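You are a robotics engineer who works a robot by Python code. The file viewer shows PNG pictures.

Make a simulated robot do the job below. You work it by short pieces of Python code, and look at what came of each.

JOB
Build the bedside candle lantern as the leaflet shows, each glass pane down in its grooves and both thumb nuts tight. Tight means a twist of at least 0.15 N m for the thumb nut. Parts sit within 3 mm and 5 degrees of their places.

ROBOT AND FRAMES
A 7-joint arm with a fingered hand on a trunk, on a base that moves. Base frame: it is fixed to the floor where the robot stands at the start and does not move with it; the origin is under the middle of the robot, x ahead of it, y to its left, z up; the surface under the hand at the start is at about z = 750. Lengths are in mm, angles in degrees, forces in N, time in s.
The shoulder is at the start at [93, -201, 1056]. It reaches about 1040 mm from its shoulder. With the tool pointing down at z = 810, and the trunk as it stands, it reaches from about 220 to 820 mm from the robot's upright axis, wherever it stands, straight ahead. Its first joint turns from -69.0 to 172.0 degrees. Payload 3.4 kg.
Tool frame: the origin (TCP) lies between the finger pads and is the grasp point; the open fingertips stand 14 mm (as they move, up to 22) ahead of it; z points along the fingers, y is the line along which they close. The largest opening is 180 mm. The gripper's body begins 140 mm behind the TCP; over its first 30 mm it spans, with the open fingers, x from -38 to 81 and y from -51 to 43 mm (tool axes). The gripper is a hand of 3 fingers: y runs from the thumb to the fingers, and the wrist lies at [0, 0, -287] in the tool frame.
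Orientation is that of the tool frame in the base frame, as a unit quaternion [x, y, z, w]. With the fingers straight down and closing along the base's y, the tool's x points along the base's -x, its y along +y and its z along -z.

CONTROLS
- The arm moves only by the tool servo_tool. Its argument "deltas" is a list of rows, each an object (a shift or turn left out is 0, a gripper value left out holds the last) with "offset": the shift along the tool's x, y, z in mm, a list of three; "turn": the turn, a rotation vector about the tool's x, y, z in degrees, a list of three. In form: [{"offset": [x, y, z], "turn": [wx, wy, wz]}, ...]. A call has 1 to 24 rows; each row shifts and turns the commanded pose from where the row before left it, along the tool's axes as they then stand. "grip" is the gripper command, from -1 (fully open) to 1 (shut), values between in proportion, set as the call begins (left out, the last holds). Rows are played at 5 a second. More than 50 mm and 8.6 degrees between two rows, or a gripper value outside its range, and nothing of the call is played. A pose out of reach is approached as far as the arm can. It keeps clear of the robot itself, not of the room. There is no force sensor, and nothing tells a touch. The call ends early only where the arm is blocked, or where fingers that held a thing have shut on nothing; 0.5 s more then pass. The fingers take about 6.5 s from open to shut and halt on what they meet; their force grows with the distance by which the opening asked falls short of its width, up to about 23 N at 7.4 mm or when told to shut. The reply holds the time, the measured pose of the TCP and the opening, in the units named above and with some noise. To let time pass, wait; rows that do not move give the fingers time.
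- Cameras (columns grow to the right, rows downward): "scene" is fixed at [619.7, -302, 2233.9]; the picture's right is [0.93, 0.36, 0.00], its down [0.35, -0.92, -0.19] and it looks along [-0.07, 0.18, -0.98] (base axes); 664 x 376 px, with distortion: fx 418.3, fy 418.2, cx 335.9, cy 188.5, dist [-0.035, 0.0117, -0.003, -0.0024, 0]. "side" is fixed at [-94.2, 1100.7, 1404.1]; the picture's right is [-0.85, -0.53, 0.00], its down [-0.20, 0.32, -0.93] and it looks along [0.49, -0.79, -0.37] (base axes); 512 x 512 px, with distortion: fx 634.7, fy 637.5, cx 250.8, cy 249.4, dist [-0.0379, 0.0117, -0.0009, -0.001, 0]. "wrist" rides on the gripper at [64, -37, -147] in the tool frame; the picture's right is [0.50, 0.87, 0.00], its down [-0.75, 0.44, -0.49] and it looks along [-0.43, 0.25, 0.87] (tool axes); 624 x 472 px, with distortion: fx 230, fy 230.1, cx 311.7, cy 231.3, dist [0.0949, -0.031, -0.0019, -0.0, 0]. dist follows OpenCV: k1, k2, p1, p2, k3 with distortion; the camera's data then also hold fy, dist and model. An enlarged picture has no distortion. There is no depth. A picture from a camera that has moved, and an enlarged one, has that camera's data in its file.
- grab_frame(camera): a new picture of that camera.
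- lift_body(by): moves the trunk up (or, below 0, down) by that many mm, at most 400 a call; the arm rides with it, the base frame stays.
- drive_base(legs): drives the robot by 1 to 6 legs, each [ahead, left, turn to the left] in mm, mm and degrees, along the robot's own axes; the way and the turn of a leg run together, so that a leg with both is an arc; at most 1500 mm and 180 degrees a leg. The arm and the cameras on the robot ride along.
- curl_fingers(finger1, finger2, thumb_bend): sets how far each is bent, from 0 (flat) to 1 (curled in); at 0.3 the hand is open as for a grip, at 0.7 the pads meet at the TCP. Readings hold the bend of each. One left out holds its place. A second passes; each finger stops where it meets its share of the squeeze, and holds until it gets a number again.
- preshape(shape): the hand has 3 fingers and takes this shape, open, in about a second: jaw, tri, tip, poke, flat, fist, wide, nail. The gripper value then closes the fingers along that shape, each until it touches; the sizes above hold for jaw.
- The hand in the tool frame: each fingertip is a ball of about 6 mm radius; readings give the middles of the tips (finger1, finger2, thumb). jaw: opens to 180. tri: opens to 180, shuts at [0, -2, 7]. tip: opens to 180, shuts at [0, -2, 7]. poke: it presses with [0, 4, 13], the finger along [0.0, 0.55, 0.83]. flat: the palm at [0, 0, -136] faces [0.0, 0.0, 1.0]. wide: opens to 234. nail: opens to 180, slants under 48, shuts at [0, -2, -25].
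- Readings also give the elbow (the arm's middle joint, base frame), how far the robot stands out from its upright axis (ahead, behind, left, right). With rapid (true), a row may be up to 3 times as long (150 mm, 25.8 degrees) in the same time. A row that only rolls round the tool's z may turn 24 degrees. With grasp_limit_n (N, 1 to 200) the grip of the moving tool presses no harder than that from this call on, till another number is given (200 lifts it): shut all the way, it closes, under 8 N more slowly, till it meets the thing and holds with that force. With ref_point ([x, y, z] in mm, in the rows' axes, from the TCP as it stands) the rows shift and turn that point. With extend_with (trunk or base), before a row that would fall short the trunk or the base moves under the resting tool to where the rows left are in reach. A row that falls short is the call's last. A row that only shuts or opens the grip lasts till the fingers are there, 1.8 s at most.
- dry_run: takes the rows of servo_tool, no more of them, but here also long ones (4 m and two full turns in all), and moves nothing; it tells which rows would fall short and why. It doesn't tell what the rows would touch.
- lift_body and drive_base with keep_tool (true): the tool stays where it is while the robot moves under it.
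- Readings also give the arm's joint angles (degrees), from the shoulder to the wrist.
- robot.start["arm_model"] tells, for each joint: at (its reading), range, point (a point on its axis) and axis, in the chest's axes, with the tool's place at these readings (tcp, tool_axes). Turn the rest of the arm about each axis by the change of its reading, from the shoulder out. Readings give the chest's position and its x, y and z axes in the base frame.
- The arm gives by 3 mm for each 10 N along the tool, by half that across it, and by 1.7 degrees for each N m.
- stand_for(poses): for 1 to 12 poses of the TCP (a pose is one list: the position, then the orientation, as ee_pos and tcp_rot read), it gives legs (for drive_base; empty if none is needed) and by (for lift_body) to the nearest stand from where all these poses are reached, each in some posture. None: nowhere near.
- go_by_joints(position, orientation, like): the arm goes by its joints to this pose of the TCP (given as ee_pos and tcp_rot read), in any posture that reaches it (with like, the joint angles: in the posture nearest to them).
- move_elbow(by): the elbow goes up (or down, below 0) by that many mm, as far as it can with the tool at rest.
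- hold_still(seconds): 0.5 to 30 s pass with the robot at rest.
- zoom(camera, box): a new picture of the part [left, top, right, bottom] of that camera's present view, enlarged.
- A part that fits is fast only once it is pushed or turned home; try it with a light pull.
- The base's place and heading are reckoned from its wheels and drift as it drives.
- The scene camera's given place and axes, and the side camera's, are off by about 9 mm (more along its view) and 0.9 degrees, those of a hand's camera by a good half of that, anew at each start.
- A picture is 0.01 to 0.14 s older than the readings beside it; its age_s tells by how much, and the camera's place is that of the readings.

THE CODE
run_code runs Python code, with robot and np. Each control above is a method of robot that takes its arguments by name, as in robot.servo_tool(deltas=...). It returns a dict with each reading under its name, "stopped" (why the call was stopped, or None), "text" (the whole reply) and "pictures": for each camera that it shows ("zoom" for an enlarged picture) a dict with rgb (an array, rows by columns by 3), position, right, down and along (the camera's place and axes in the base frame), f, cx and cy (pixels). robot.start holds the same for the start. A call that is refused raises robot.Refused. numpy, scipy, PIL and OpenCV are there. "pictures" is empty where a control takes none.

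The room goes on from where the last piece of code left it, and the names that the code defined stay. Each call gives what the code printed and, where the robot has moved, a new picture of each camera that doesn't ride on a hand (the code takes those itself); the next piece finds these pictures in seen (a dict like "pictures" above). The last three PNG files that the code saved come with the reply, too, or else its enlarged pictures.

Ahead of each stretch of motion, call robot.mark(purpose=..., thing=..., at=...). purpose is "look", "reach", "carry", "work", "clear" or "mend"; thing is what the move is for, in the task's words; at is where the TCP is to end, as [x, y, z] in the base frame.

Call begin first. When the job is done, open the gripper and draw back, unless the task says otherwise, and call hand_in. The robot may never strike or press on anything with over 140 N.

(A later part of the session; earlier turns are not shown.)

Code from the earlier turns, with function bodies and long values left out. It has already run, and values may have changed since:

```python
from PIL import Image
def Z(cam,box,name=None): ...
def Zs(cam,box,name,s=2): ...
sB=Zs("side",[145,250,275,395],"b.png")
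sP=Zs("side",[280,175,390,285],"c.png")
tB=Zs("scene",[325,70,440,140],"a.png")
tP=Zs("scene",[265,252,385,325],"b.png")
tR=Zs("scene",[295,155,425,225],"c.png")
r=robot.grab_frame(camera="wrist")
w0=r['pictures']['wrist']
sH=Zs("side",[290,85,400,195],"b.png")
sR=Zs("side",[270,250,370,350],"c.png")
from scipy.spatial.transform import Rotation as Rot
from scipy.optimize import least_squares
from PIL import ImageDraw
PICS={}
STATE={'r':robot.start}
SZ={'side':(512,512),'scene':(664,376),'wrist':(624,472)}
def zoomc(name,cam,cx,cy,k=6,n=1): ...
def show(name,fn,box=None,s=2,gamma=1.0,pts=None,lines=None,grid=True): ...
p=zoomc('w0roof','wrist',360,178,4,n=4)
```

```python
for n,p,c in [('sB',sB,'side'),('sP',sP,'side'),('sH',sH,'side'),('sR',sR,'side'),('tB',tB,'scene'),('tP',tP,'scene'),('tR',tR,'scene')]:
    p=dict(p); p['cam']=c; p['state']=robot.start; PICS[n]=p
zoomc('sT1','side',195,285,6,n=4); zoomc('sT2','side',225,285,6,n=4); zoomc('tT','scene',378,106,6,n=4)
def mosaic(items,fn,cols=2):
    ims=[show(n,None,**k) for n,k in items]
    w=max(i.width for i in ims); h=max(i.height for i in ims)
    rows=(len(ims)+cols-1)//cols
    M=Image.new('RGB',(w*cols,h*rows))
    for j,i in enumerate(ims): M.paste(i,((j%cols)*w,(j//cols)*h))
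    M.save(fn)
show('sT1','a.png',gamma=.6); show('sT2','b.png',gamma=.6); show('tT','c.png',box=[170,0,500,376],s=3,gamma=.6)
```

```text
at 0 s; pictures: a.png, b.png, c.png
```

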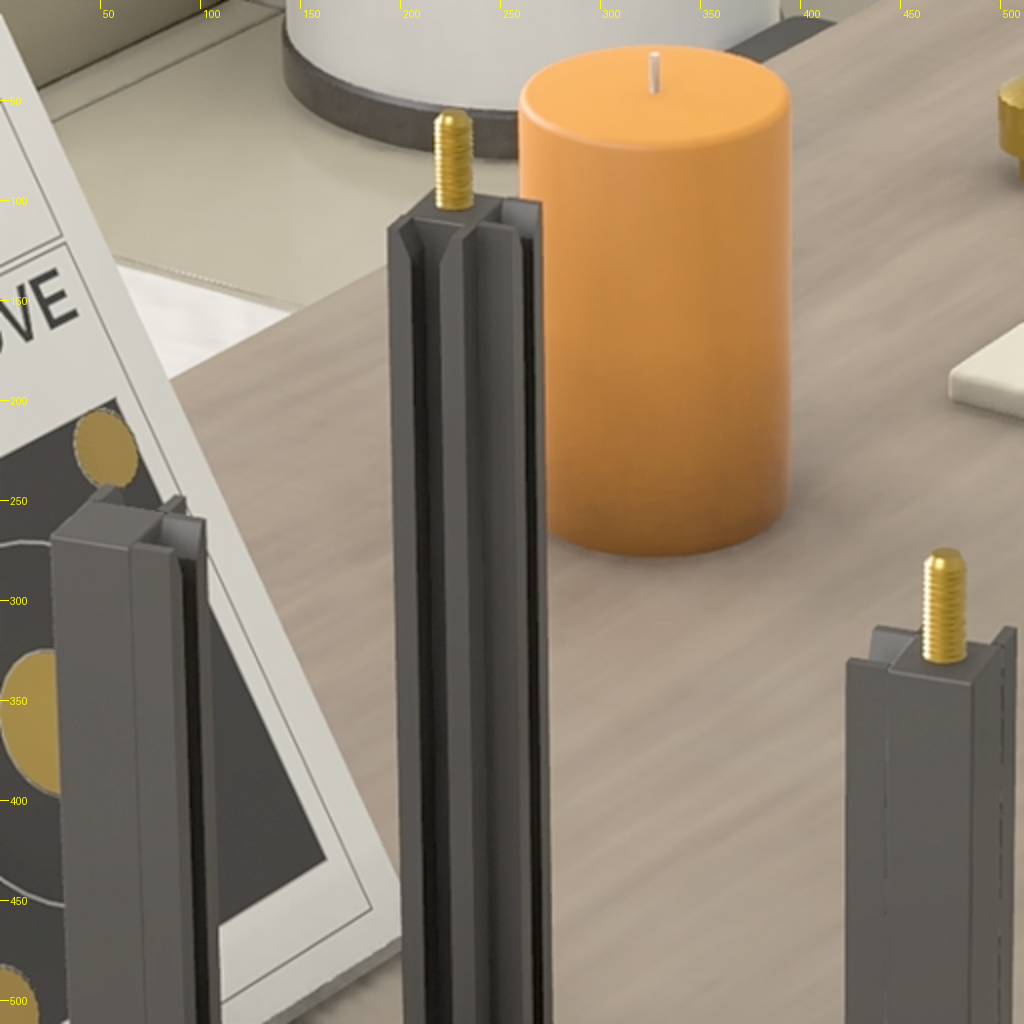

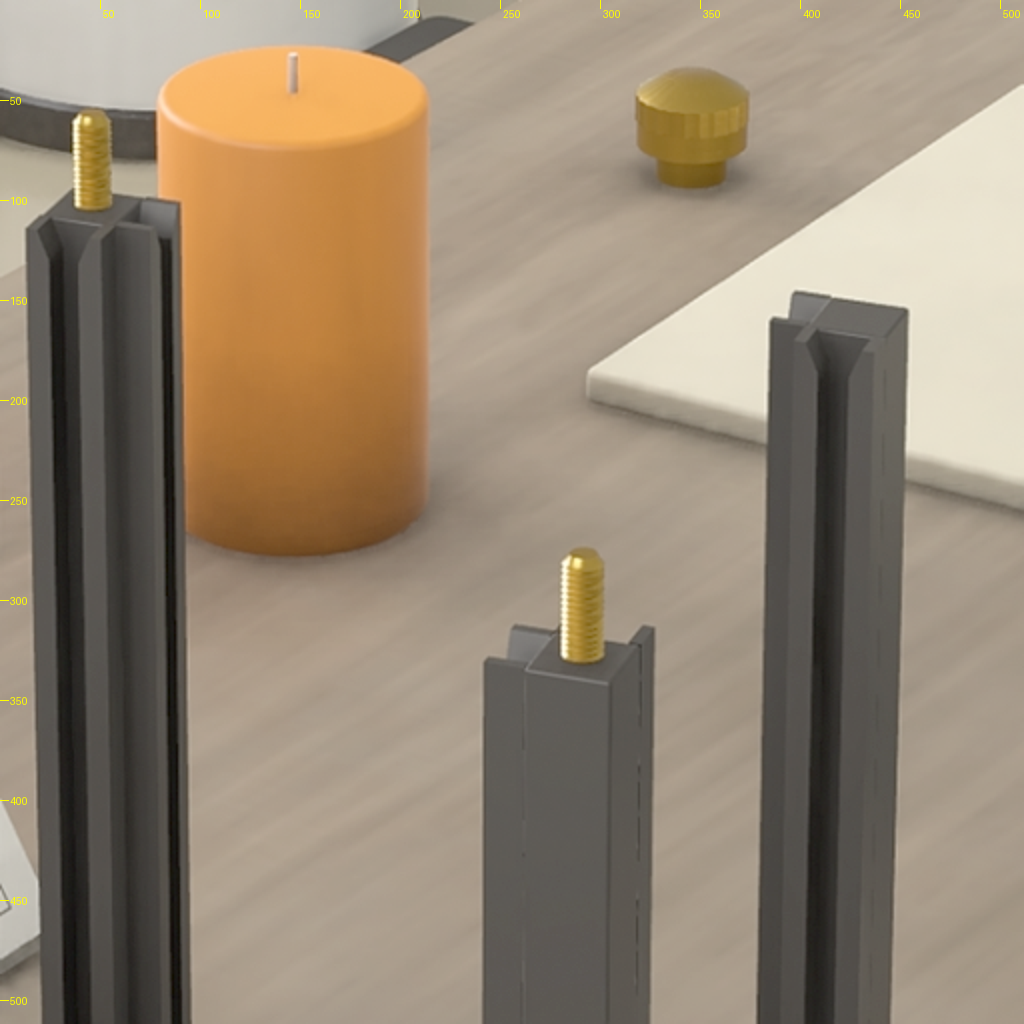

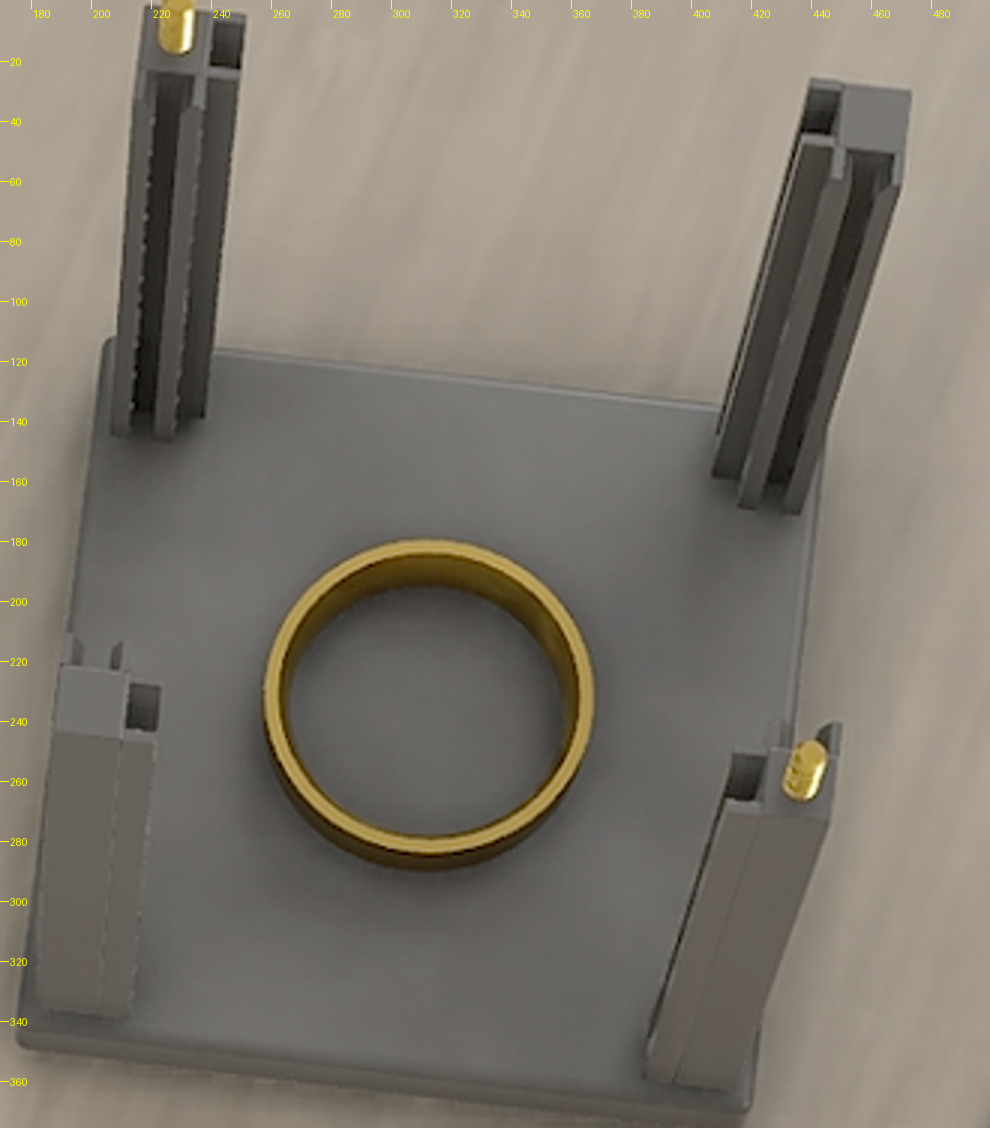

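```python
zoomc('w0mat','wrist',270,275,4,n=3); zoomc('w0mat2','wrist',125,40,5,n=3)
zoomc('tmat','scene',385,245,6,n=3); zoomc('sTab','side',400,260,6,n=3); zoomc('sTab2','side',275,225,6,n=3)
zoomc('tTab','scene',270,300,6,n=3);zoomc('tTab2','scene',370,335,6,n=3);zoomc('tTab3','scene',400,40,6,n=3)
mosaic([('w0mat',dict(s=1.5)),('w0mat2',dict(s=1.5))],'a.png',1)
mosaic([('sTab',dict(s=1.5)),('sTab2',dict(s=1.5))],'b.png',2)
mosaic([('tmat',dict(s=1)),('tTab',dict(s=1)),('tTab2',dict(s=1)),('tTab3',dict(s=1))],'c.png',2)
```

```text
at 0 s; pictures: a.png, b.png, c.png
```

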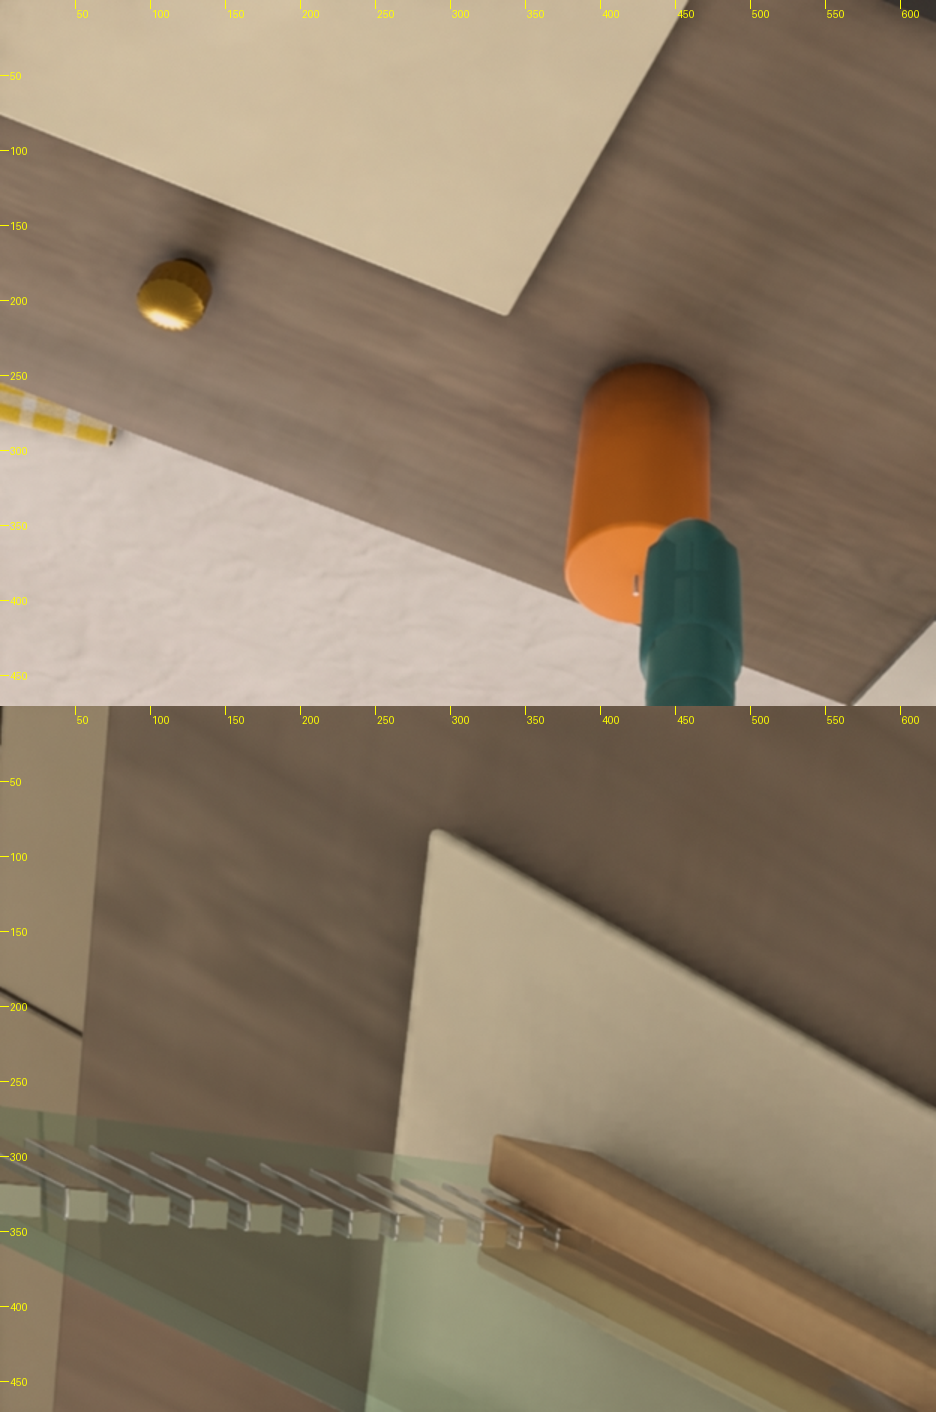

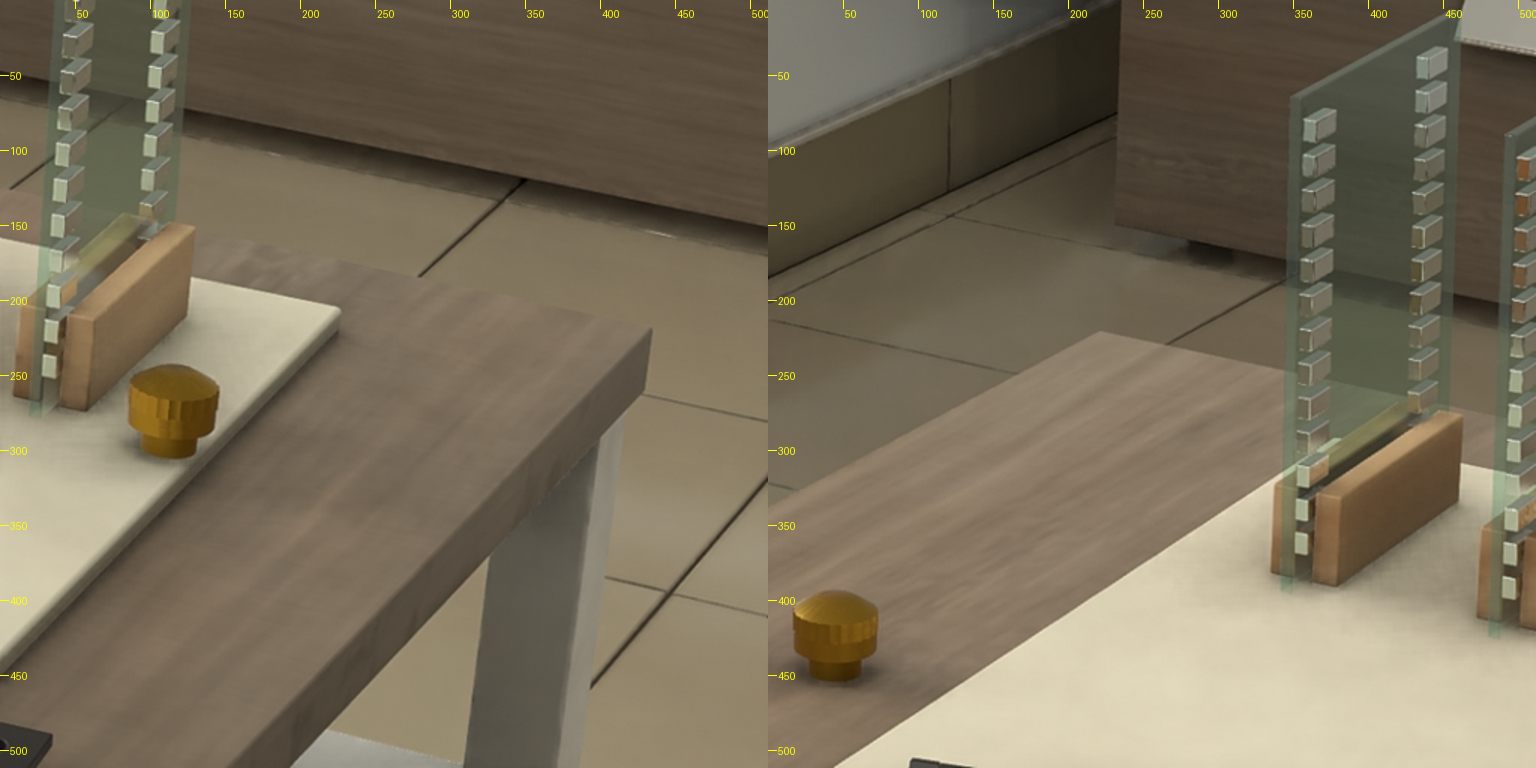

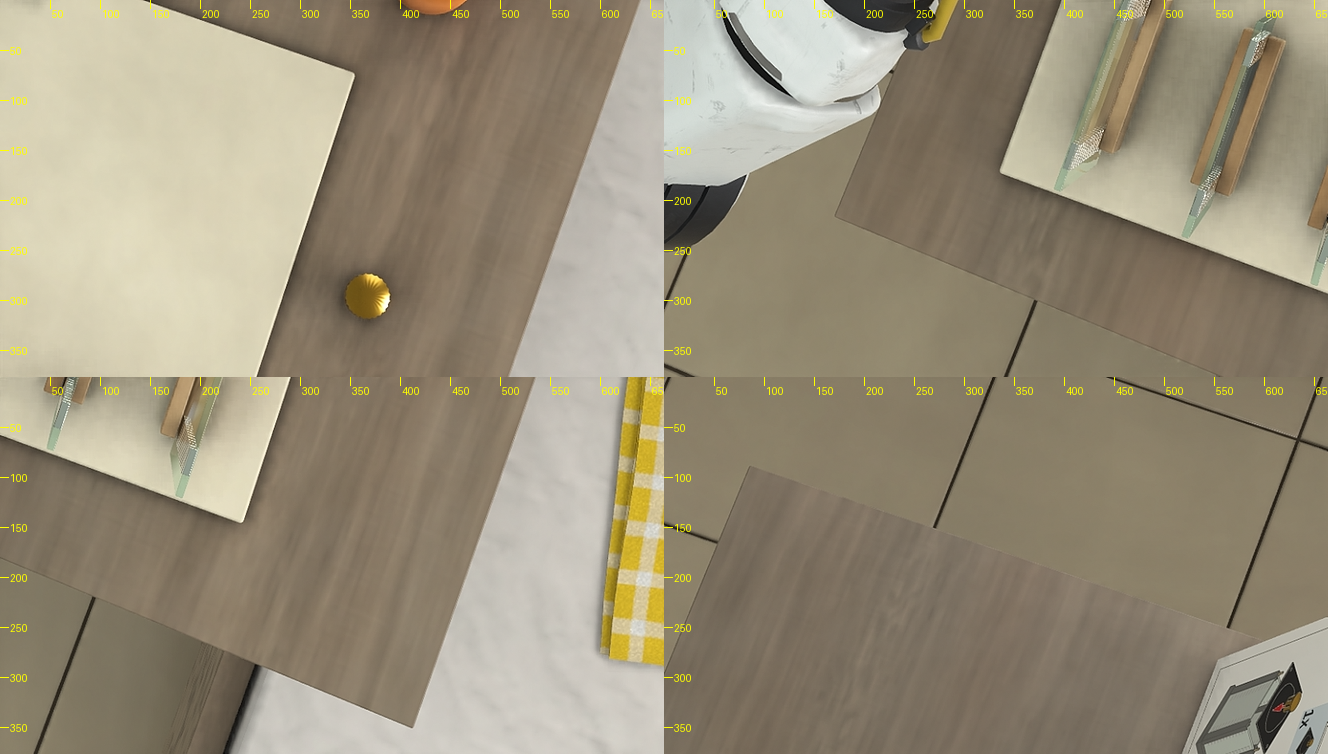

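```python
OBS=[]   # (pic, pointspec, u, v, sigma)
def ob(pic,pt,X,Y,s=2,box=(0,0),sig=1.0):
    OBS.append((pic,pt,box[0]+(X+.5)/s-.5,box[1]+(Y+.5)/s-.5,sig))
def orth(M):
    U,_,Vt=np.linalg.svd(M); return U@Vt
def rv(v): return Rot.from_rotvec(np.radians(v)).as_matrix()
def Rz(a): return rv([0,0,a])
P={'c_side':np.zeros(6),'c_scene':np.zeros(6),'c_wrist':np.zeros(6)}
PRIOR={'c_side':(np.zeros(6),np.array([6,6,10,.6,.6,.6])),'c_scene':(np.zeros(6),np.array([6,6,10,.6,.6,.6])),'c_wrist':(np.zeros(6),np.array([3,3,5,.35,.35,.35]))}
def posekey(p): return 'n_%.1f_%.1f_%.1f'%tuple(p['position'])
def campose(p,P=P):
    if '_R' not in p: p['_R']=orth(np.array([p['right'],p['down'],p['along']]).T)
    R0=p['_R']; c=P['c_'+p['cam']]
    t=p['position']+R0@c[:3]; R=R0@rv(c[3:])
    if p['cam']=='wrist' and posekey(p) in P:
        n=P[posekey(p)]; t=t+n[:3]; R=rv(n[3:])@R
    return R,t
def proj(p,X,P=P):
    if isinstance(p,str): p=PICS[p]
    R,t=campose(p,P); q=(np.asarray(X,float)-t)@R
    x=q[...,0]/q[...,2]; y=q[...,1]/q[...,2]
    if 'dist' in p:
        k1,k2,p1,p2,k3=p['dist']; r2=x*x+y*y; d=1+k1*r2+k2*r2*r2
        x,y=x*d+2*p1*x*y+p2*(r2+2*x*x), y*d+p1*(r2+2*y*y)+2*p2*x*y
    return np.stack([p['f']*x+p['cx'],p.get('fy',p['f'])*y+p['cy']],-1)
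def ray(p,u,v,P=P):
    if isinstance(p,str): p=PICS[p]
    R,t=campose(p,P); d=R@np.array([(u-p['cx'])/p['f'],(v-p['cy'])/p['f'],1]); return t,d/np.linalg.norm(d)
def onz(p,u,v,z):
    t,d=ray(p,u,v); return t+d*(z-t[2])/d[2]
def toolpose(r): return Rot.from_quat(r['tcp_rot']).as_matrix(), np.array(r['ee_pos'],float)
SG={'A':(-1,1),'B':(1,1),'C':(1,-1),'D':(-1,-1)}
def point(spec,P):
    if isinstance(spec,str): return P[spec]
    if callable(spec): return spec(P)
    k=spec[0]
    if k=='fix': return np.array(spec[1])
    if k=='tab': return np.r_[P[spec[1]],P['ztab']]
    if k=='post':  # post name, outward x, outward y, dz from top
        b=P[spec[5] if len(spec)>5 else 'base']; a,zt=P['bdim'][:2]; sx,sy=SG[spec[1]]
        dz=P['bdim'][2] if spec[4]=='tip' else spec[4]
        return np.r_[b[:2],0]+Rz(b[2])@np.array([sx*(a+spec[2]),sy*(a+spec[3]),zt+dz])
EXTRA=[]
def solve(verbose=True,free=None,thr=2.0):
    for o in OBS:
        p=PICS[o[0]]
        if p['cam']=='wrist' and posekey(p) not in P:
            P[posekey(p)]=np.zeros(6); PRIOR[posekey(p)]=(np.zeros(6),np.array([.3,.3,.3,.05,.05,.05]))
    keys=list(P) if free is None else free
    x0=np.concatenate([np.atleast_1d(P[k]) for k in keys]).astype(float)
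    def un(x):
        Q=dict(P); i=0
        for k in keys:
            n=np.size(P[k]); Q[k]=x[i:i+n]; i+=n
        return Q
    by={}
    for i,o in enumerate(OBS): by.setdefault(o[0],[]).append(i)
    UV=np.array([o[2:4] for o in OBS]); SI=np.array([o[4] for o in OBS])[:,None]
    def f(x):
        Q=un(x); E=np.zeros((len(OBS),2))
        for n,ii in by.items():
            E[ii]=proj(PICS[n],np.array([point(OBS[i][1],Q) for i in ii]),Q)
        res=[((E-UV)/SI).ravel()]
        for k,(m,s) in PRIOR.items(): res.append((Q[k]-m)/s)
        for e in EXTRA: res.append(np.atleast_1d(e(Q)))
        return np.concatenate(res)
    s=least_squares(f,x0,loss='soft_l1',f_scale=2,x_scale='jac',max_nfev=40)
    P.update(un(s.x)); C=np.linalg.pinv(s.jac.T@s.jac); SD=un(np.sqrt(np.diag(C)))
    E=s.fun[:2*len(OBS)].reshape(-1,2)
    if verbose:
        print('rms',np.sqrt((E**2).mean()))
        for o,e in zip(OBS,E):
            if np.abs(e).max()>thr: print('  out',o[0],o[1] if not callable(o[1]) else 'fn',np.round(o[2:4]),e*o[4])
    return SD
# roof
for n,(X,Y) in dict(R1=(146,87),R2=(556,208),R3=(430,616),H2=(514,229),wick=(1128,530)).items(): ob('tR',n,X,Y)
for n,(X,Y) in dict(R1=(712,824),R2=(42,656),R3=(324,357),R4=(949,499),H2=(116,640),H4=(879,510)).items(): ob('sR',n,X,Y)
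for n,(X,Y) in dict(R1=(1056,355),R2=(706,869),R3=(195,655),R4=(496,55),H2=(692,818),H4=(517,136)).items(): ob('w0roof',n,X,Y)
ob('sT1','wick',654,54); ob('w0mat','wick',636,594,1.5)
# mat
ob('w0mat','M1',507,317,1.5); ob('tmat','M1',354,73,1); ob('sT2','M1',585,372)
ob('w0mat2','M2',432,827-706,1.5,sig=2); ob('tTab','M2',1000-664,172,1); ob('sTab','M2',343,308,1.5)
# table
ob('tTab',('tab','T1'),835-664,216,1); ob('sTab',('tab','T1'),653,328,1.5)
ob('tTab2',('tab','T2'),413,728-377,1); ob('sTab2',('tab','T2'),1101-768,331,1.5)
ob('tTab3',('tab','T3'),749-664,466-377,1); ob('w0base',('tab','T3'),1183,337)
# posts
ob('sT2',('post','A',6,6,0),610,683); ob('sT1',('post','B',6,6,0),52,537); ob('sT2',('post','D',6,6,0),908,309)
ob('sT2',('post','A',-12,6,0),485,660); ob('sT2',('post','A',6,-12,0),655,628); ob('sT2',('post','D',-12,6,0),794,292); ob('sT2',('post','D',-12,-6,0),770,319)
ob('sT2',('post','C',6,-12,0),27,229); ob('sT2',('post','C',-12,6,0),181,202); ob('sT1',('post','B',-12,-6,0),206,519)
ob('sT2',('post','A',0,0,'tip'),583,552); ob('sT2',('post','C',0,0,'tip'),91,113)
for n,(X,Y) in dict(B=(911,91),D=(55,732),C=(831,821)).items(): ob('tT',('post',n,6,6,0),X,Y,3,(170,0),.7)
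ob('tT',('post','A',-12,6,0),246,13,3,(170,0),.7); ob('tT',('post','B',-12,6,0),810,79,3,(170,0),.7); ob('tT',('post','C',6,-12,0),843,724,3,(170,0),.7)
ob('w0base',('post','A',0,0,'tip'),982,625); ob('w0base',('post','A',6,6,0),964,573)
# fingertips
R0,t0=toolpose(robot.start); ft=[t0+R0@np.array(q) for q in ([83,48,7],[-83,48,7],[0,-96,7])]
ob('sH',('fix',ft[0]),848,903,sig=4); ob('sH',('fix',ft[1]),190,790,sig=4); ob('sH',('fix',ft[2]),745,724,sig=4)
ob('tR',('fix',ft[1]),388,472,sig=4)
for n,(pic,X,Y,z) in dict(R1=('sR',712,824,760),R2=('sR',42,656,760),R3=('sR',324,357,760),R4=('sR',949,499,760),H2=('sR',116,640,760),H4=('sR',879,510,760),wick=('tR',1128,530,840),M1=('sT2',585,372,755),M2=('sTab',457,411,755)).items():
    P[n]=onz(pic,X/2,Y/2,z)
P['T1']=onz('tTab',171,216,750)[:2];P['T2']=onz('tTab2',413,351,750)[:2];P['T3']=onz('tTab3',85,89,750)[:2]; P['ztab']=np.array([750.])
P['base']=np.r_[onz('tT',313,232,775)[:2],15.]; P['bdim']=np.array([58,915,15.])
SD=solve()
for k in P: print(k,P[k],SD[k])
```

```text
rms 0.4826386683234734
c_side [-2.19 -2.7  25.76  0.31  0.54 -0.95] [4.51 2.1  7.78 0.06 0.18 0.09]
c_scene [ 1.49 -0.54 14.95 -0.8  -1.21 -0.26] [3.68 3.4  6.57 0.15 0.16 0.19]
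c_wrist [ 1.13 -2.38  0.2  -0.01  0.21 -0.07] [1.88 1.49 1.48 0.15 0.13 0.17]
R1 [371.33 -11.49 757.01] [1.38 1.99 2.1 ]
R2 [522.13   0.79 756.82] [1.4  2.04 2.12]
R3 [ 534.22 -150.29  766.15] [1.34 1.86 2.08]
R4 [ 383.38 -162.09  766.29] [1.26 1.85 2.07]
H2 [511.32 -12.2  758.16] [1.37 2.   2.11]
H4 [ 394.49 -149.06  765.78] [1.24 1.85 2.07]
wick [739.47 -49.93 850.35] [2.05 2.11 1.74]
M1 [ 719.11 -123.94  760.68] [2.   2.05 2.12]
M2 [ 429.49 -501.07  760.55] [1.65 2.79 2.17]
T1 [ 350.57 -559.37] [1.84 3.1 ]
T2 [ 863.34 -556.58] [3.13 3.26]
T3 [342.33 563.87] [2.87 4.69]
ztab [752.82] [2.19]
base [528.33 235.02  14.31] [1.74 2.77 0.2 ]
bdim [ 63.62 931.17  16.04] [0.35 1.44 0.25]
n_378.5_-230.0_1201.6 [-0.02  0.   -0.01  0.    0.    0.  ] [0.3  0.3  0.3  0.05 0.05 0.05]
at 0 s; pictures: none, as the robot has not moved
```

```python
def tri(*o):
    A=np.zeros((3,3)); b=np.zeros(3); rs=[]
    for pic,u,v in o:
        t,d=ray(pic,u,v); M=np.eye(3)-np.outer(d,d); A+=M; b+=M@t; rs.append((t,M))
    X=np.linalg.solve(A,b); return X,np.array([np.linalg.norm(M@(X-t)) for t,M in rs])
def px(X,Y,s=2,box=(0,0)): return box[0]+(X+.5)/s-.5,box[1]+(Y+.5)/s-.5
# panes: top corners (+y end, -y end)
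for nm,s1,t1,s2,t2 in [('p1',(784,289),(334,133),(923,187),(206,499)),('p2',(546,245),(548,212),(695,149),(423,579)),('p3',(318,207),(764,290),(474,112),(644,660)),('p4',(97,166),(986,370),(261,77),(864,741))]:
    a,ea=tri(('sP',*px(*s1)),('tP',*px(*t1))); b,eb=tri(('sP',*px(*s2)),('tP',*px(*t2)))
    print(nm,a,ea,b,eb,np.linalg.norm(a-b),np.degrees(np.arctan2(*(a-b)[[1,0]])))
print('candle top',tri(('sT1',*px(654,93)),('tR',*px(1125,534))))
t,_=ray('sT1',0,0); R,_=campose(PICS['sT1']); dep=(P['wick']-t)@R[:,2]; print('dia',(791-519)/2*dep/PICS['sT1']['f'])
c,e=tri(('sB',*px(506,692)),('tT',*px(429,697,3,(170,0)))); print('ring top',c,e)
print('ring in/out',np.linalg.norm(onz('tT',*px(279,697,3,(170,0)),c[2])-onz('tT',*px(579,697,3,(170,0)),c[2])),np.linalg.norm(onz('tT',*px(263,697,3,(170,0)),c[2])-onz('tT',*px(595,697,3,(170,0)),c[2])))
print('post foot',tri(('sB',*px(221,825)),('tT',*px(712,462,3,(170,0)))))
print('nut1',tri(('sP',*px(896,790)),('tP',*px(262,89))),'nut2',tri(('sT2',*px(692,95)),('tmat',367.5,296)))
print('knob',tri(('sR',*px(514,352)),('tR',*px(279,307)),('w0roof',*px(673,595))))
AM=robot.start['arm_model']
def Rtool(psi): return Rz(psi)@np.diag([-1.,1,-1])
def yaw_of(R): return np.degrees(np.arctan2(-R[0,1],R[1,1]))
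def fk(q,r=None):
    r=r or STATE['r']
    T=np.eye(4); pts=[]
    for i in range(7):
        a=np.array(AM['axis'][i]); a=a/np.linalg.norm(a); p=np.array(AM['point'][i])
        pts.append(T[:3,:3]@p+T[:3,3])
        M=np.eye(4); M[:3,:3]=rv(a*(q[i]-AM['at'][i])); M[:3,3]=p-M[:3,:3]@p; T=T@M
    C=np.array(r['chest axes']).T; c=np.array(r['chest position'])
    return C@T[:3,:3]@np.array(AM['tool_axes']).T, c+C@(T[:3,:3]@AM['tcp']+T[:3,3]), [c+C@p for p in pts]
print(fk(robot.start['joint angles']))
def rows_from(R,t,poses):
    rows=[]
    for R2,t2 in poses:
        rows.append({'offset':[float(x) for x in R.T@(t2-t)],'turn':[float(x) for x in np.degrees(Rot.from_matrix(R.T@R2).as_rotvec())]}); R,t=R2,t2
    return rows
def dry(wps):
    R,t=toolpose(STATE['r'])
    r=robot.dry_run(deltas=rows_from(R,t,[(Rtool(w[3]),np.array(w[:3],float)) for w in wps])); print(r['text']); return r
r=dry([(739,-50,900,44),(739,-50,825,44),(739,-50,1040,44),(528,235,1040,74),(528,235,835,74),(528,235,1000,74),(465,-430,980,91),(465,-430,900,91),(465,-430,1000,91),(590,250,1110,104),(590,250,910,104)])
print(r.keys())
```

```text
p1 [ 475.98 -363.36  916.93] [0.91 0.91] [ 481.18 -476.39  916.95] [0.21 0.21] 113.14127045406403 92.63387850233795
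p2 [ 544.97 -361.    917.41] [1.11 1.11] [ 550.07 -473.57  917.06] [0.36 0.36] 112.68871617780628 92.59010863354652
p3 [ 613.63 -358.29  916.77] [1.13 1.13] [ 619.44 -470.66  917.21] [0.37 0.37] 112.52355048928406 92.96286232268261
p4 [ 683.27 -355.6   917.29] [0.78 0.78] [ 688.3  -467.73  917.22] [0.76 0.76] 112.2416987738226 92.57137495609038
candle top (array([739.52, -50.09, 842.01]), array([0.25, 0.25]))
dia 53.219358038187046
ring top [528.76 234.86 784.35] [0.06 0.06]
ring in/out 59.670603881767406 66.03547084304174
post foot (array([564.55, 308.72, 769.13]), array([1.31, 1.31]))
nut1 (array([ 432.25, -366.04,  779.71]), array([0.34, 0.34])) nut2 (array([ 769.06, -241.28,  772.5 ]), array([0.18, 0.18]))
knob (array([452.18, -77.16, 816.68]), array([0.2 , 0.05, 0.17]))
(array([[-1.  ,  0.  ,  0.  ],
       [ 0.  ,  1.  , -0.01],
       [-0.  , -0.01, -1.  ]]), array([ 438.04, -188.72, 1056.09]), [array([  92.11, -125.18, 1055.5 ]), array([  92.09, -200.09, 1055.48]), array([ 155.36, -291.05, 1087.81]), array([ 322.4 , -483.9 , 1180.02]), array([ 392.97, -411.87, 1241.45]), array([ 437.16, -187.27, 1343.28]), array([ 437.3 , -187.56, 1288.22])])
would fall short: row 10 (row 10: joint 2 at its end (1 is at the shoulder); short by 21.0 mm and 0.0 degrees; another posture of the arm reaches the last pose; with extend_with the robot looks for a place from which the rows are in reach)
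fingertips at the last pose, as now bent (base frame): [[562.0, 159.0, 904.0], [522.0, 320.0, 904.0], [682.0, 274.0, 904.0]]
dict_keys(['stopped', 'text', 'would fall short', 'fingertips at the last pose, as now bent (base frame)', 'pictures'])
at 0 s; pictures: scene, side
```

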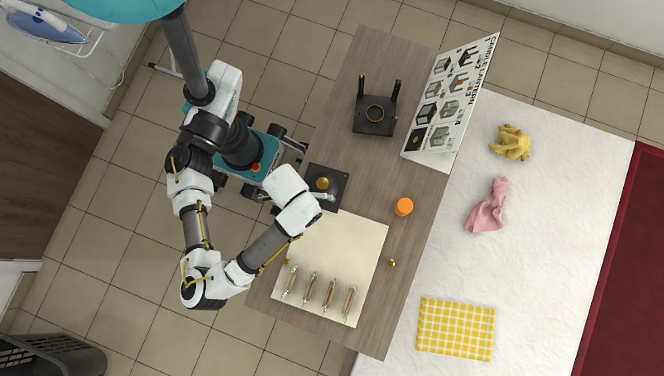

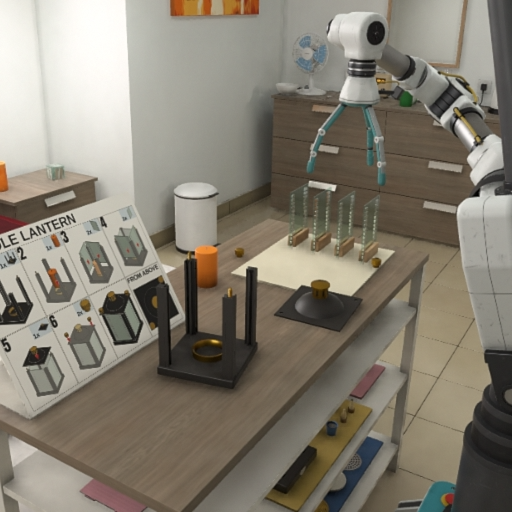

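```python
def pose7(x,y,z,psi): return [float(x),float(y),float(z)]+[float(q) for q in Rot.from_matrix(Rtool(psi)).as_quat()]
KP=[(739,-50,825,44),(528,235,1050,74),(528,235,835,74),(478,-420,900,92),(686,-412,900,92),(590,251,1115,104),(512,297,1115,194),(512,297,1115,14),(769,-241,770,90),(432,-366,775,90),(574,189,950,200),(451,281,950,200)]
r=robot.stand_for(poses=[pose7(*k) for k in KP]); print(r['text'])
RNG=np.array(AM['range'])
def ik(w,r,q0=None):
    Rt=Rtool(w[3]); best=None
    for q0 in ([q0] if q0 is not None else [robot.start['joint angles'],[100,10,-60,60,-30,90,0],[60,40,-60,80,-60,90,0]]):
        q0=np.clip(q0,RNG[:,0]+1,RNG[:,1]-1)
        def f(q):
            R,t,_=fk(q,r); m=(q-RNG.mean(1))/(RNG[:,1]-RNG[:,0])*2
            return np.r_[t-w[:3],5*np.degrees(Rot.from_matrix(orth(R.T@Rt)).as_rotvec()),m[:6]**4]
        s=least_squares(f,q0,bounds=(RNG[:,0],RNG[:,1]))
        if best is None or s.cost<best.cost: best=s
    return best.x,np.linalg.norm(best.fun[:6])
for nm,ch in [('now',robot.start),('up100',{'chest position':[77,-4,1160],'chest axes':robot.start['chest axes']}),('up100 upright',{'chest position':[20,-4,1160],'chest axes':np.eye(3)})]:
    print(nm)
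    for k in KP: print(k,*ik(np.array(k,float),ch))
```

```text
legs: [[75.0, 150.0, 0.0]]
by: 0.0
now
(739, -50, 825, 44) [ 114.36   16.46 -102.98   52.05  -76.1    88.23   80.26] 0.00143788811328909
(528, 235, 1050, 74) [ 140.15  -11.84 -102.69   50.41  -50.35   98.     77.05] 0.007872720022809124
(528, 235, 835, 74) [118.35  -8.08 -99.64  66.85 -72.42  85.12  88.98] 0.00356545518372387
(478, -420, 900, 92) [127.27  81.73 -95.96 102.3  -82.99 105.82  19.38] 0.0038718129171633237
(686, -412, 900, 92) [ 125.3    51.89 -107.06   59.27  -78.82   96.44    4.07] 0.002139703345496379
(590, 251, 1115, 104) [ 141.8   -23.   -116.1    19.85  -39.72  107.64   29.64] 15.652720258925067
(512, 297, 1115, 194) [ 142.78  -23.    -79.47   48.05  120.97 -107.31  155.45] 6.543647409499017
(512, 297, 1115, 14) [ 145.51  -23.   -105.69   31.43  -42.61  104.66  132.13] 13.318519512044121
(769, -241, 770, 90) [108.09  31.11 -99.78  47.6  -82.27  86.6   15.97] 0.0011309615620706548
(432, -366, 775, 90) [ 96.87  86.38 -81.38 118.19 -89.75  91.43  31.78] 0.0017624869321122766
(574, 189, 950, 200) [129.59  -2.27 -92.22  81.51 115.63 -90.68 153.42] 0.0031065914067269977
(451, 281, 950, 200) [131.58 -12.51 -86.13  86.61 116.86 -89.24 169.86] 0.005530546399548703
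up100
(739, -50, 825, 44) [104.26  16.76 -98.9   52.11 -84.43  83.09  81.01] 0.0009221201880174384
(528, 235, 1050, 74) [ 130.77   -9.05 -100.72   61.23  -59.89   90.37   83.86] 0.004644214101782468
(528, 235, 835, 74) [106.1   -8.12 -98.44  67.1  -84.78  82.74  90.75] 0.0033402298310492204
(478, -420, 900, 92) [105.99  84.56 -87.33 105.75 -88.6   94.31  19.24] 0.002047468948311543
(686, -412, 900, 92) [ 113.12   54.51 -100.95   63.01  -83.72   89.16    5.95] 0.0012819163146331712
(590, 251, 1115, 104) [ 133.25  -19.25 -105.5    32.53  -54.3   100.29   37.23] 0.018931796589187498
(512, 297, 1115, 194) [135.54 -18.79 -85.61  64.09 119.49 -97.1  161.91] 0.01231673622502921
(512, 297, 1115, 14) [ 136.85  -20.97 -101.97   42.7   -52.09   97.14  138.79] 0.015653265481021358
(769, -241, 770, 90) [ 97.72  29.91 -94.58  44.72 -88.39  80.58  14.91] 0.0006914607965435633
(432, -366, 775, 90) [ 77.38  84.61 -76.51 116.26 -98.1   79.32  32.11] 0.0008981900320484394
(574, 189, 950, 200) [120.2   -1.03 -95.5   88.08 106.33 -84.96 157.6 ] 0.0021881474026213123
(451, 281, 950, 200) [127.8  -13.22 -96.45  92.61 112.99 -77.77 172.  ] 0.005603786517413924
up100 upright
(739, -50, 825, 44) [ 87.15   6.01 -95.11  27.17 -86.15  85.13  67.04] 0.004259091642484905
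(528, 235, 1050, 74) [ 114.19  -12.43 -103.57   48.09  -59.77   92.44   74.28] 0.007223423357649305
(528, 235, 835, 74) [ 90.06 -10.5  -97.5   54.53 -85.26  83.79  80.7 ] 0.004576704858774143
(478, -420, 900, 92) [ 98.52  76.77 -96.75  95.84 -87.59  91.47  16.92] 0.001521204007346076
(686, -412, 900, 92) [  96.19   44.41 -100.53   45.07  -82.25   88.98   -1.9 ] 0.0013648728812784125
(590, 251, 1115, 104) [ 115.72  -23.   -110.37   18.77  -53.12  101.03   27.74] 14.782645194246456
(512, 297, 1115, 194) [ 116.22  -23.    -82.9    50.29  111.3  -101.84  153.08] 2.0573846320147116
(512, 297, 1115, 14) [ 118.19  -23.   -101.24   31.41  -56.99   99.38  130.96] 9.633639337864592
(769, -241, 770, 90) [  79.42   11.1   -52.99    7.61 -125.6    84.26   -5.11] 0.12248008201842557
(432, -366, 775, 90) [ 72.82  77.29 -85.46 106.64 -96.84  79.45  29.74] 0.0007087590147746576
(574, 189, 950, 200) [103.96  -4.45 -96.27  75.01 105.65 -86.46 148.15] 0.0031662175767993143
(451, 281, 950, 200) [105.3  -13.09 -92.66  83.74 105.74 -85.37 165.79] 0.0054756871436321755
at 0 s; pictures: scene, side
```

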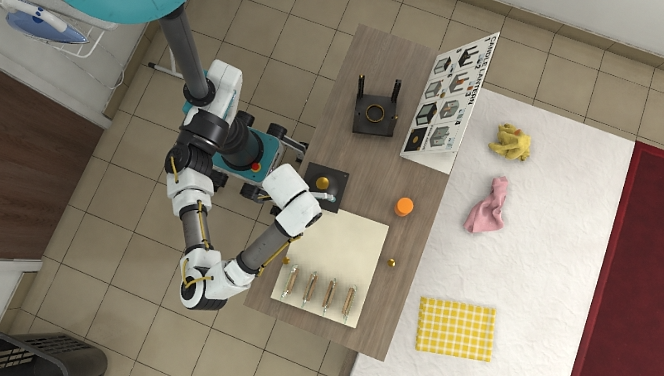

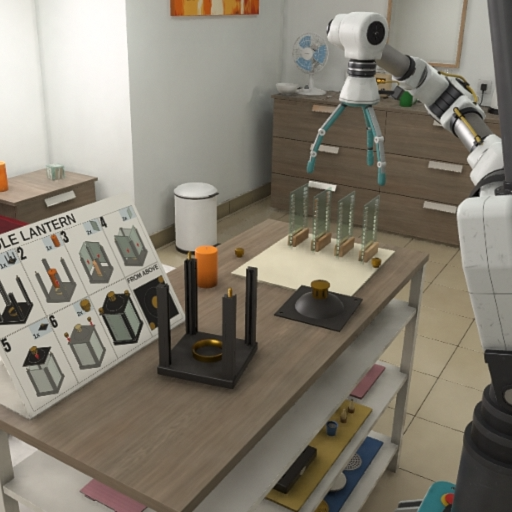

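```python
zoomc('tFloor','scene',230,130,1.8); show('tFloor','a.png',gamma=.8)
L=[]
for y in range(-300,700,100): L.append((proj('tFloor',np.array([[-400,y,0],[400,y,0]])),(255,0,0) if y==0 else (0,0,255)))
for x in range(-400,500,100): L.append((proj('tFloor',np.array([[x,-300,0],[x,600,0]])),(255,0,0) if x==0 else (0,0,255)))
show('tFloor','a.png',gamma=.8,lines=L)
zoomc('sFloor','side',400,400,2.2); show('sFloor','b.png')
for dx,dy,dz in [(0,170,0),(30,150,0),(30,150,60)]:
    ch={'chest position':np.array(robot.start['chest position'])+[dx,dy,dz],'chest axes':robot.start['chest axes']}
    print(dx,dy,dz)
    for k in KP+[(686,-412,1000,92),(739,-50,1040,44),(467,219,1115,104),(544,173,1115,14)]: print(k,*ik(np.array(k,float),ch,[120,30,-95,70,-70,95,100-k[3]]))
```

```text
0 170 0
(739, -50, 825, 44) [ 115.07   33.85 -103.22   57.55  -78.56   88.96   68.54] 0.00131590368208193
(528, 235, 1050, 74) [ 141.75   14.18 -102.18   78.15  -54.09   95.81   77.84] 0.0023987338837420445
(528, 235, 835, 74) [ 120.91   17.02 -101.93   92.12  -74.11   82.79   88.41] 0.0008018496200777056
(478, -420, 900, 92) [119.28  87.17 -85.69  80.53 -92.55 109.3   -9.04] 0.005414442482342786
(686, -412, 900, 92) [ 121.49   50.77 -104.42   28.95  -83.98   99.11  -24.72] 0.004014199795422224
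(590, 251, 1115, 104) [ 145.05    4.31 -108.73   53.75  -48.7   103.19   33.43] 0.005183022668672344
(512, 297, 1115, 194) [ 147.11    3.74 -102.23   64.75  -47.53  100.91  -43.55] 0.004240814709025466
(512, 297, 1115, 14) [ 147.11    3.75 -102.24   64.75  -47.54  100.91  136.44] 0.004240288327150663
(769, -241, 770, 90) [106.57  38.67 -97.55  34.1  -83.94  88.21  -4.79] 0.0017648614265164076
(432, -366, 775, 90) [ 23.89 111.65 -30.32  99.94 -70.89  68.03  -1.42] 0.00021208971635988284
(574, 189, 950, 200) [ 131.99   20.42 -103.86   82.75  -63.82   90.12  -50.85] 0.0014457644919978782
(451, 281, 950, 200) [133.81  11.52 -97.72  94.41 -61.11  86.79 -29.94] 0.0012524656804884118
(686, -412, 1000, 92) [ 125.     38.15  -56.71    5.52 -135.26  110.2   -38.  ] 0.24406517742920436
(739, -50, 1040, 44) [ 133.88   23.85 -113.79   38.57  -64.72  104.53   58.26] 0.005148673426438945
(467, 219, 1115, 104) [148.34  17.18 -98.35  82.39 -48.8  100.78  52.05] 0.003282005467788164
(544, 173, 1115, 14) [ 147.63   18.82 -105.36   72.9   -50.89  102.27  128.72] 0.0036267293028842146
30 150 0
(739, -50, 825, 44) [ 116.19   36.26 -103.43   66.53  -78.62   88.22   74.95] 0.0012012673980961017
(528, 235, 1050, 74) [142.13  12.82 -99.98  81.26 -53.41  95.12  82.8 ] 0.0023145977837631016
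(528, 235, 835, 74) [ 121.43   14.72 -101.31   95.11  -73.8    82.04   93.59] 0.0007838451743578592
(478, -420, 900, 92) [ 23.08 118.77 -21.57  89.78 -61.09  80.11 -12.55] 0.000661837466555347
(686, -412, 900, 92) [ 125.14   58.49 -106.16   45.76  -83.56   98.9   -15.77] 0.0025154370358344345
(590, 251, 1115, 104) [ 145.98    4.12 -106.31   58.28  -48.17  102.18   38.6 ] 0.004719351084037536
(512, 297, 1115, 194) [147.63   2.4  -99.66  67.33 -47.03 100.31 -38.86] 0.004181006021631421
(512, 297, 1115, 14) [147.63   2.41 -99.67  67.33 -47.03 100.31 141.13] 0.004180202636850771
(769, -241, 770, 90) [108.14  44.79 -99.04  48.93 -83.77  87.19   3.77] 0.0011531767792830035
(432, -366, 775, 90) [ 34.63 112.61 -39.4  106.74 -73.45  68.28   2.  ] 0.00023020245120402847
(574, 189, 950, 200) [ 132.54   19.28 -102.55   86.75  -63.22   89.3   -45.68] 0.0013571056686228072
(451, 281, 950, 200) [134.22   8.66 -96.02  96.1  -60.51  86.09 -25.19] 0.0012919514997695928
(686, -412, 1000, 92) [ 134.8    51.26 -112.08   34.19  -81.48  106.83  -21.49] 0.004544779077169491
(739, -50, 1040, 44) [ 136.53   27.47 -113.46   50.17  -63.5   102.74   65.75] 0.003909170421854124
(467, 219, 1115, 104) [148.42  15.49 -95.47  84.88 -47.9  100.19  57.18] 0.0032053722719614895
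(544, 173, 1115, 14) [ 147.99   18.25 -102.69   76.86  -50.06  101.63  134.04] 0.0034639573000002336
30 150 60
(739, -50, 825, 44) [ 109.53   36.76 -100.7    67.12  -83.09   84.83   75.64] 0.0009089409874459219
(528, 235, 1050, 74) [136.84  14.01 -99.95  87.05 -58.37  90.59  86.39] 0.0016103947678469258
(528, 235, 835, 74) [ 114.59   14.53 -101.71   95.73  -80.69   80.11   95.35] 0.000669063815883515
(478, -420, 900, 92) [ 21.82 115.22 -24.86  92.   -64.59  74.34 -10.81] 0.0003976662164502261
(686, -412, 900, 92) [ 117.63   60.83 -102.1    49.15  -84.88   94.07  -14.2 ] 0.0018379860490385746
(590, 251, 1115, 104) [ 141.04    6.98 -104.28   66.76  -52.99   96.83   43.34] 0.0030206988185858684
(512, 297, 1115, 194) [142.52   4.31 -98.77  75.2  -51.7   95.01 -34.42] 0.00278410146281943
(512, 297, 1115, 14) [142.51   4.32 -98.77  75.2  -51.7   95.01 145.58] 0.0027835533141684172
(769, -241, 770, 90) [101.3   44.39 -95.44  47.95 -86.51  83.13   3.45] 0.0008378203456281236
(432, -366, 775, 90) [ 29.07 109.   -40.75 105.93 -77.4   61.83   3.59] 0.00015289469086573505
(574, 189, 950, 200) [ 126.57   19.98 -102.42   90.08  -68.92   85.88  -42.98] 0.0010076465140417118
(451, 281, 950, 200) [128.48   8.27 -97.71  99.36 -66.7   82.59 -22.08] 0.001014950604458664
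(686, -412, 1000, 92) [ 129.53   56.16 -108.71   42.19  -82.64  102.06  -17.48] 0.003101814340688466
(739, -50, 1040, 44) [ 131.66   31.18 -110.44   57.37  -67.48   98.12   69.57] 0.002665802343403183
(467, 219, 1115, 104) [143.37  16.98 -95.43  92.25 -52.32  94.98  61.13] 0.0021531456021061926
(544, 173, 1115, 14) [ 142.85   20.58 -101.61   84.39  -54.48   96.62  138.15] 0.002356359235413468
at 0 s; pictures: a.png, b.png
```

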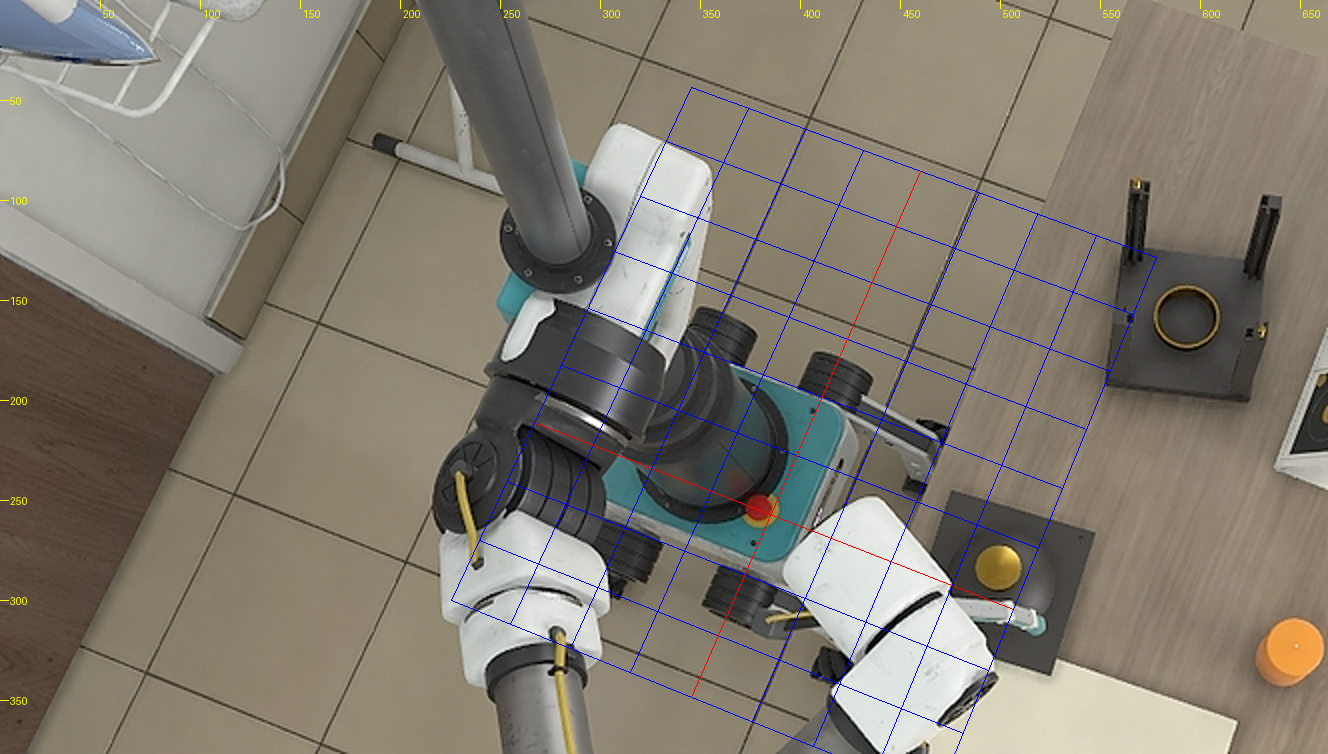

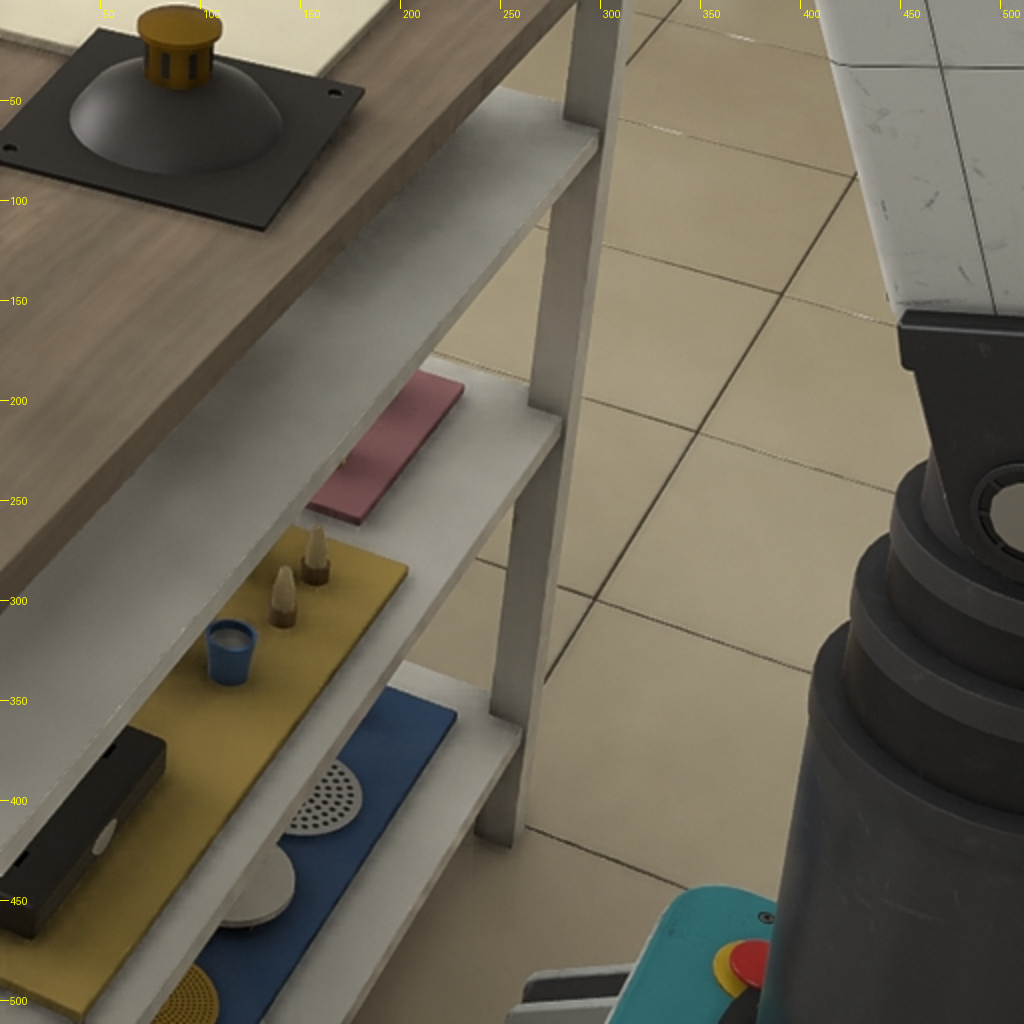

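```python
LOG=[]
def upd(r,pr=True):
    STATE['r']=r; LOG.append({k:v for k,v in r.items() if k!='pictures'})
    if pr:
        R,t=toolpose(r)
        print('t',r['time'],'stop',r['stopped'],'pos',t,'yaw %.2f'%yaw_of(R),'zaxis',np.degrees(R[:2,2]),'w',r['grip_width'],'\n  q',r['joint angles'],'tips',r['fingertips'],'\n  base',r['robot x, y, heading'],'chest',r['chest position'])
    return r
robot.mark(purpose="reach",thing="candle",at=[739,-50,826])
r=upd(robot.drive_base(legs=[[45,120,0]])); print(r['text'])
```

```text
t 1.9 stop None pos [ 487.3  -74.2 1053.4] yaw -0.00 zaxis [-0.11  0.  ] w 179.9 
  q [131.1, 51.9, -79.0, 106.2, -63.0, 115.1, 152.0] tips [[83.1, 48.9, 6.9], [-82.6, 47.6, 6.3], [-0.4, -96.7, 7.6]] 
  base [46.9, 122.1, -0.1] chest [122.5, 113.2, 1061.2]
time: 1.9
ee_pos: [487.3, -74.2, 1053.4]
tcp_rot: [0.0, 1.0, 0.0, -0.001]
grip_width: 179.9
shape: jaw
bend: [0.3, 0.3, 0.3]
fingertips: [[83.1, 48.9, 6.9], [-82.6, 47.6, 6.3], [-0.4, -96.7, 7.6]]
joint angles: [131.1, 51.9, -79.0, 106.2, -63.0, 115.1, 152.0]
elbow: [369.1, -365.9, 1184.4]
trunk travel left (down, up): [-167.0, 376.0]
robot x, y, heading: [46.9, 122.1, -0.1]
stands out: [555.0, 283.0, 271.0, 567.0]
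chest position: [122.5, 113.2, 1061.2]
chest axes: [[0.9687, 0.0, -0.2481], [0.001, 1.0, 0.0042], [0.2481, -0.0043, 0.9687]]
at 2 s; pictures: scene, side
```

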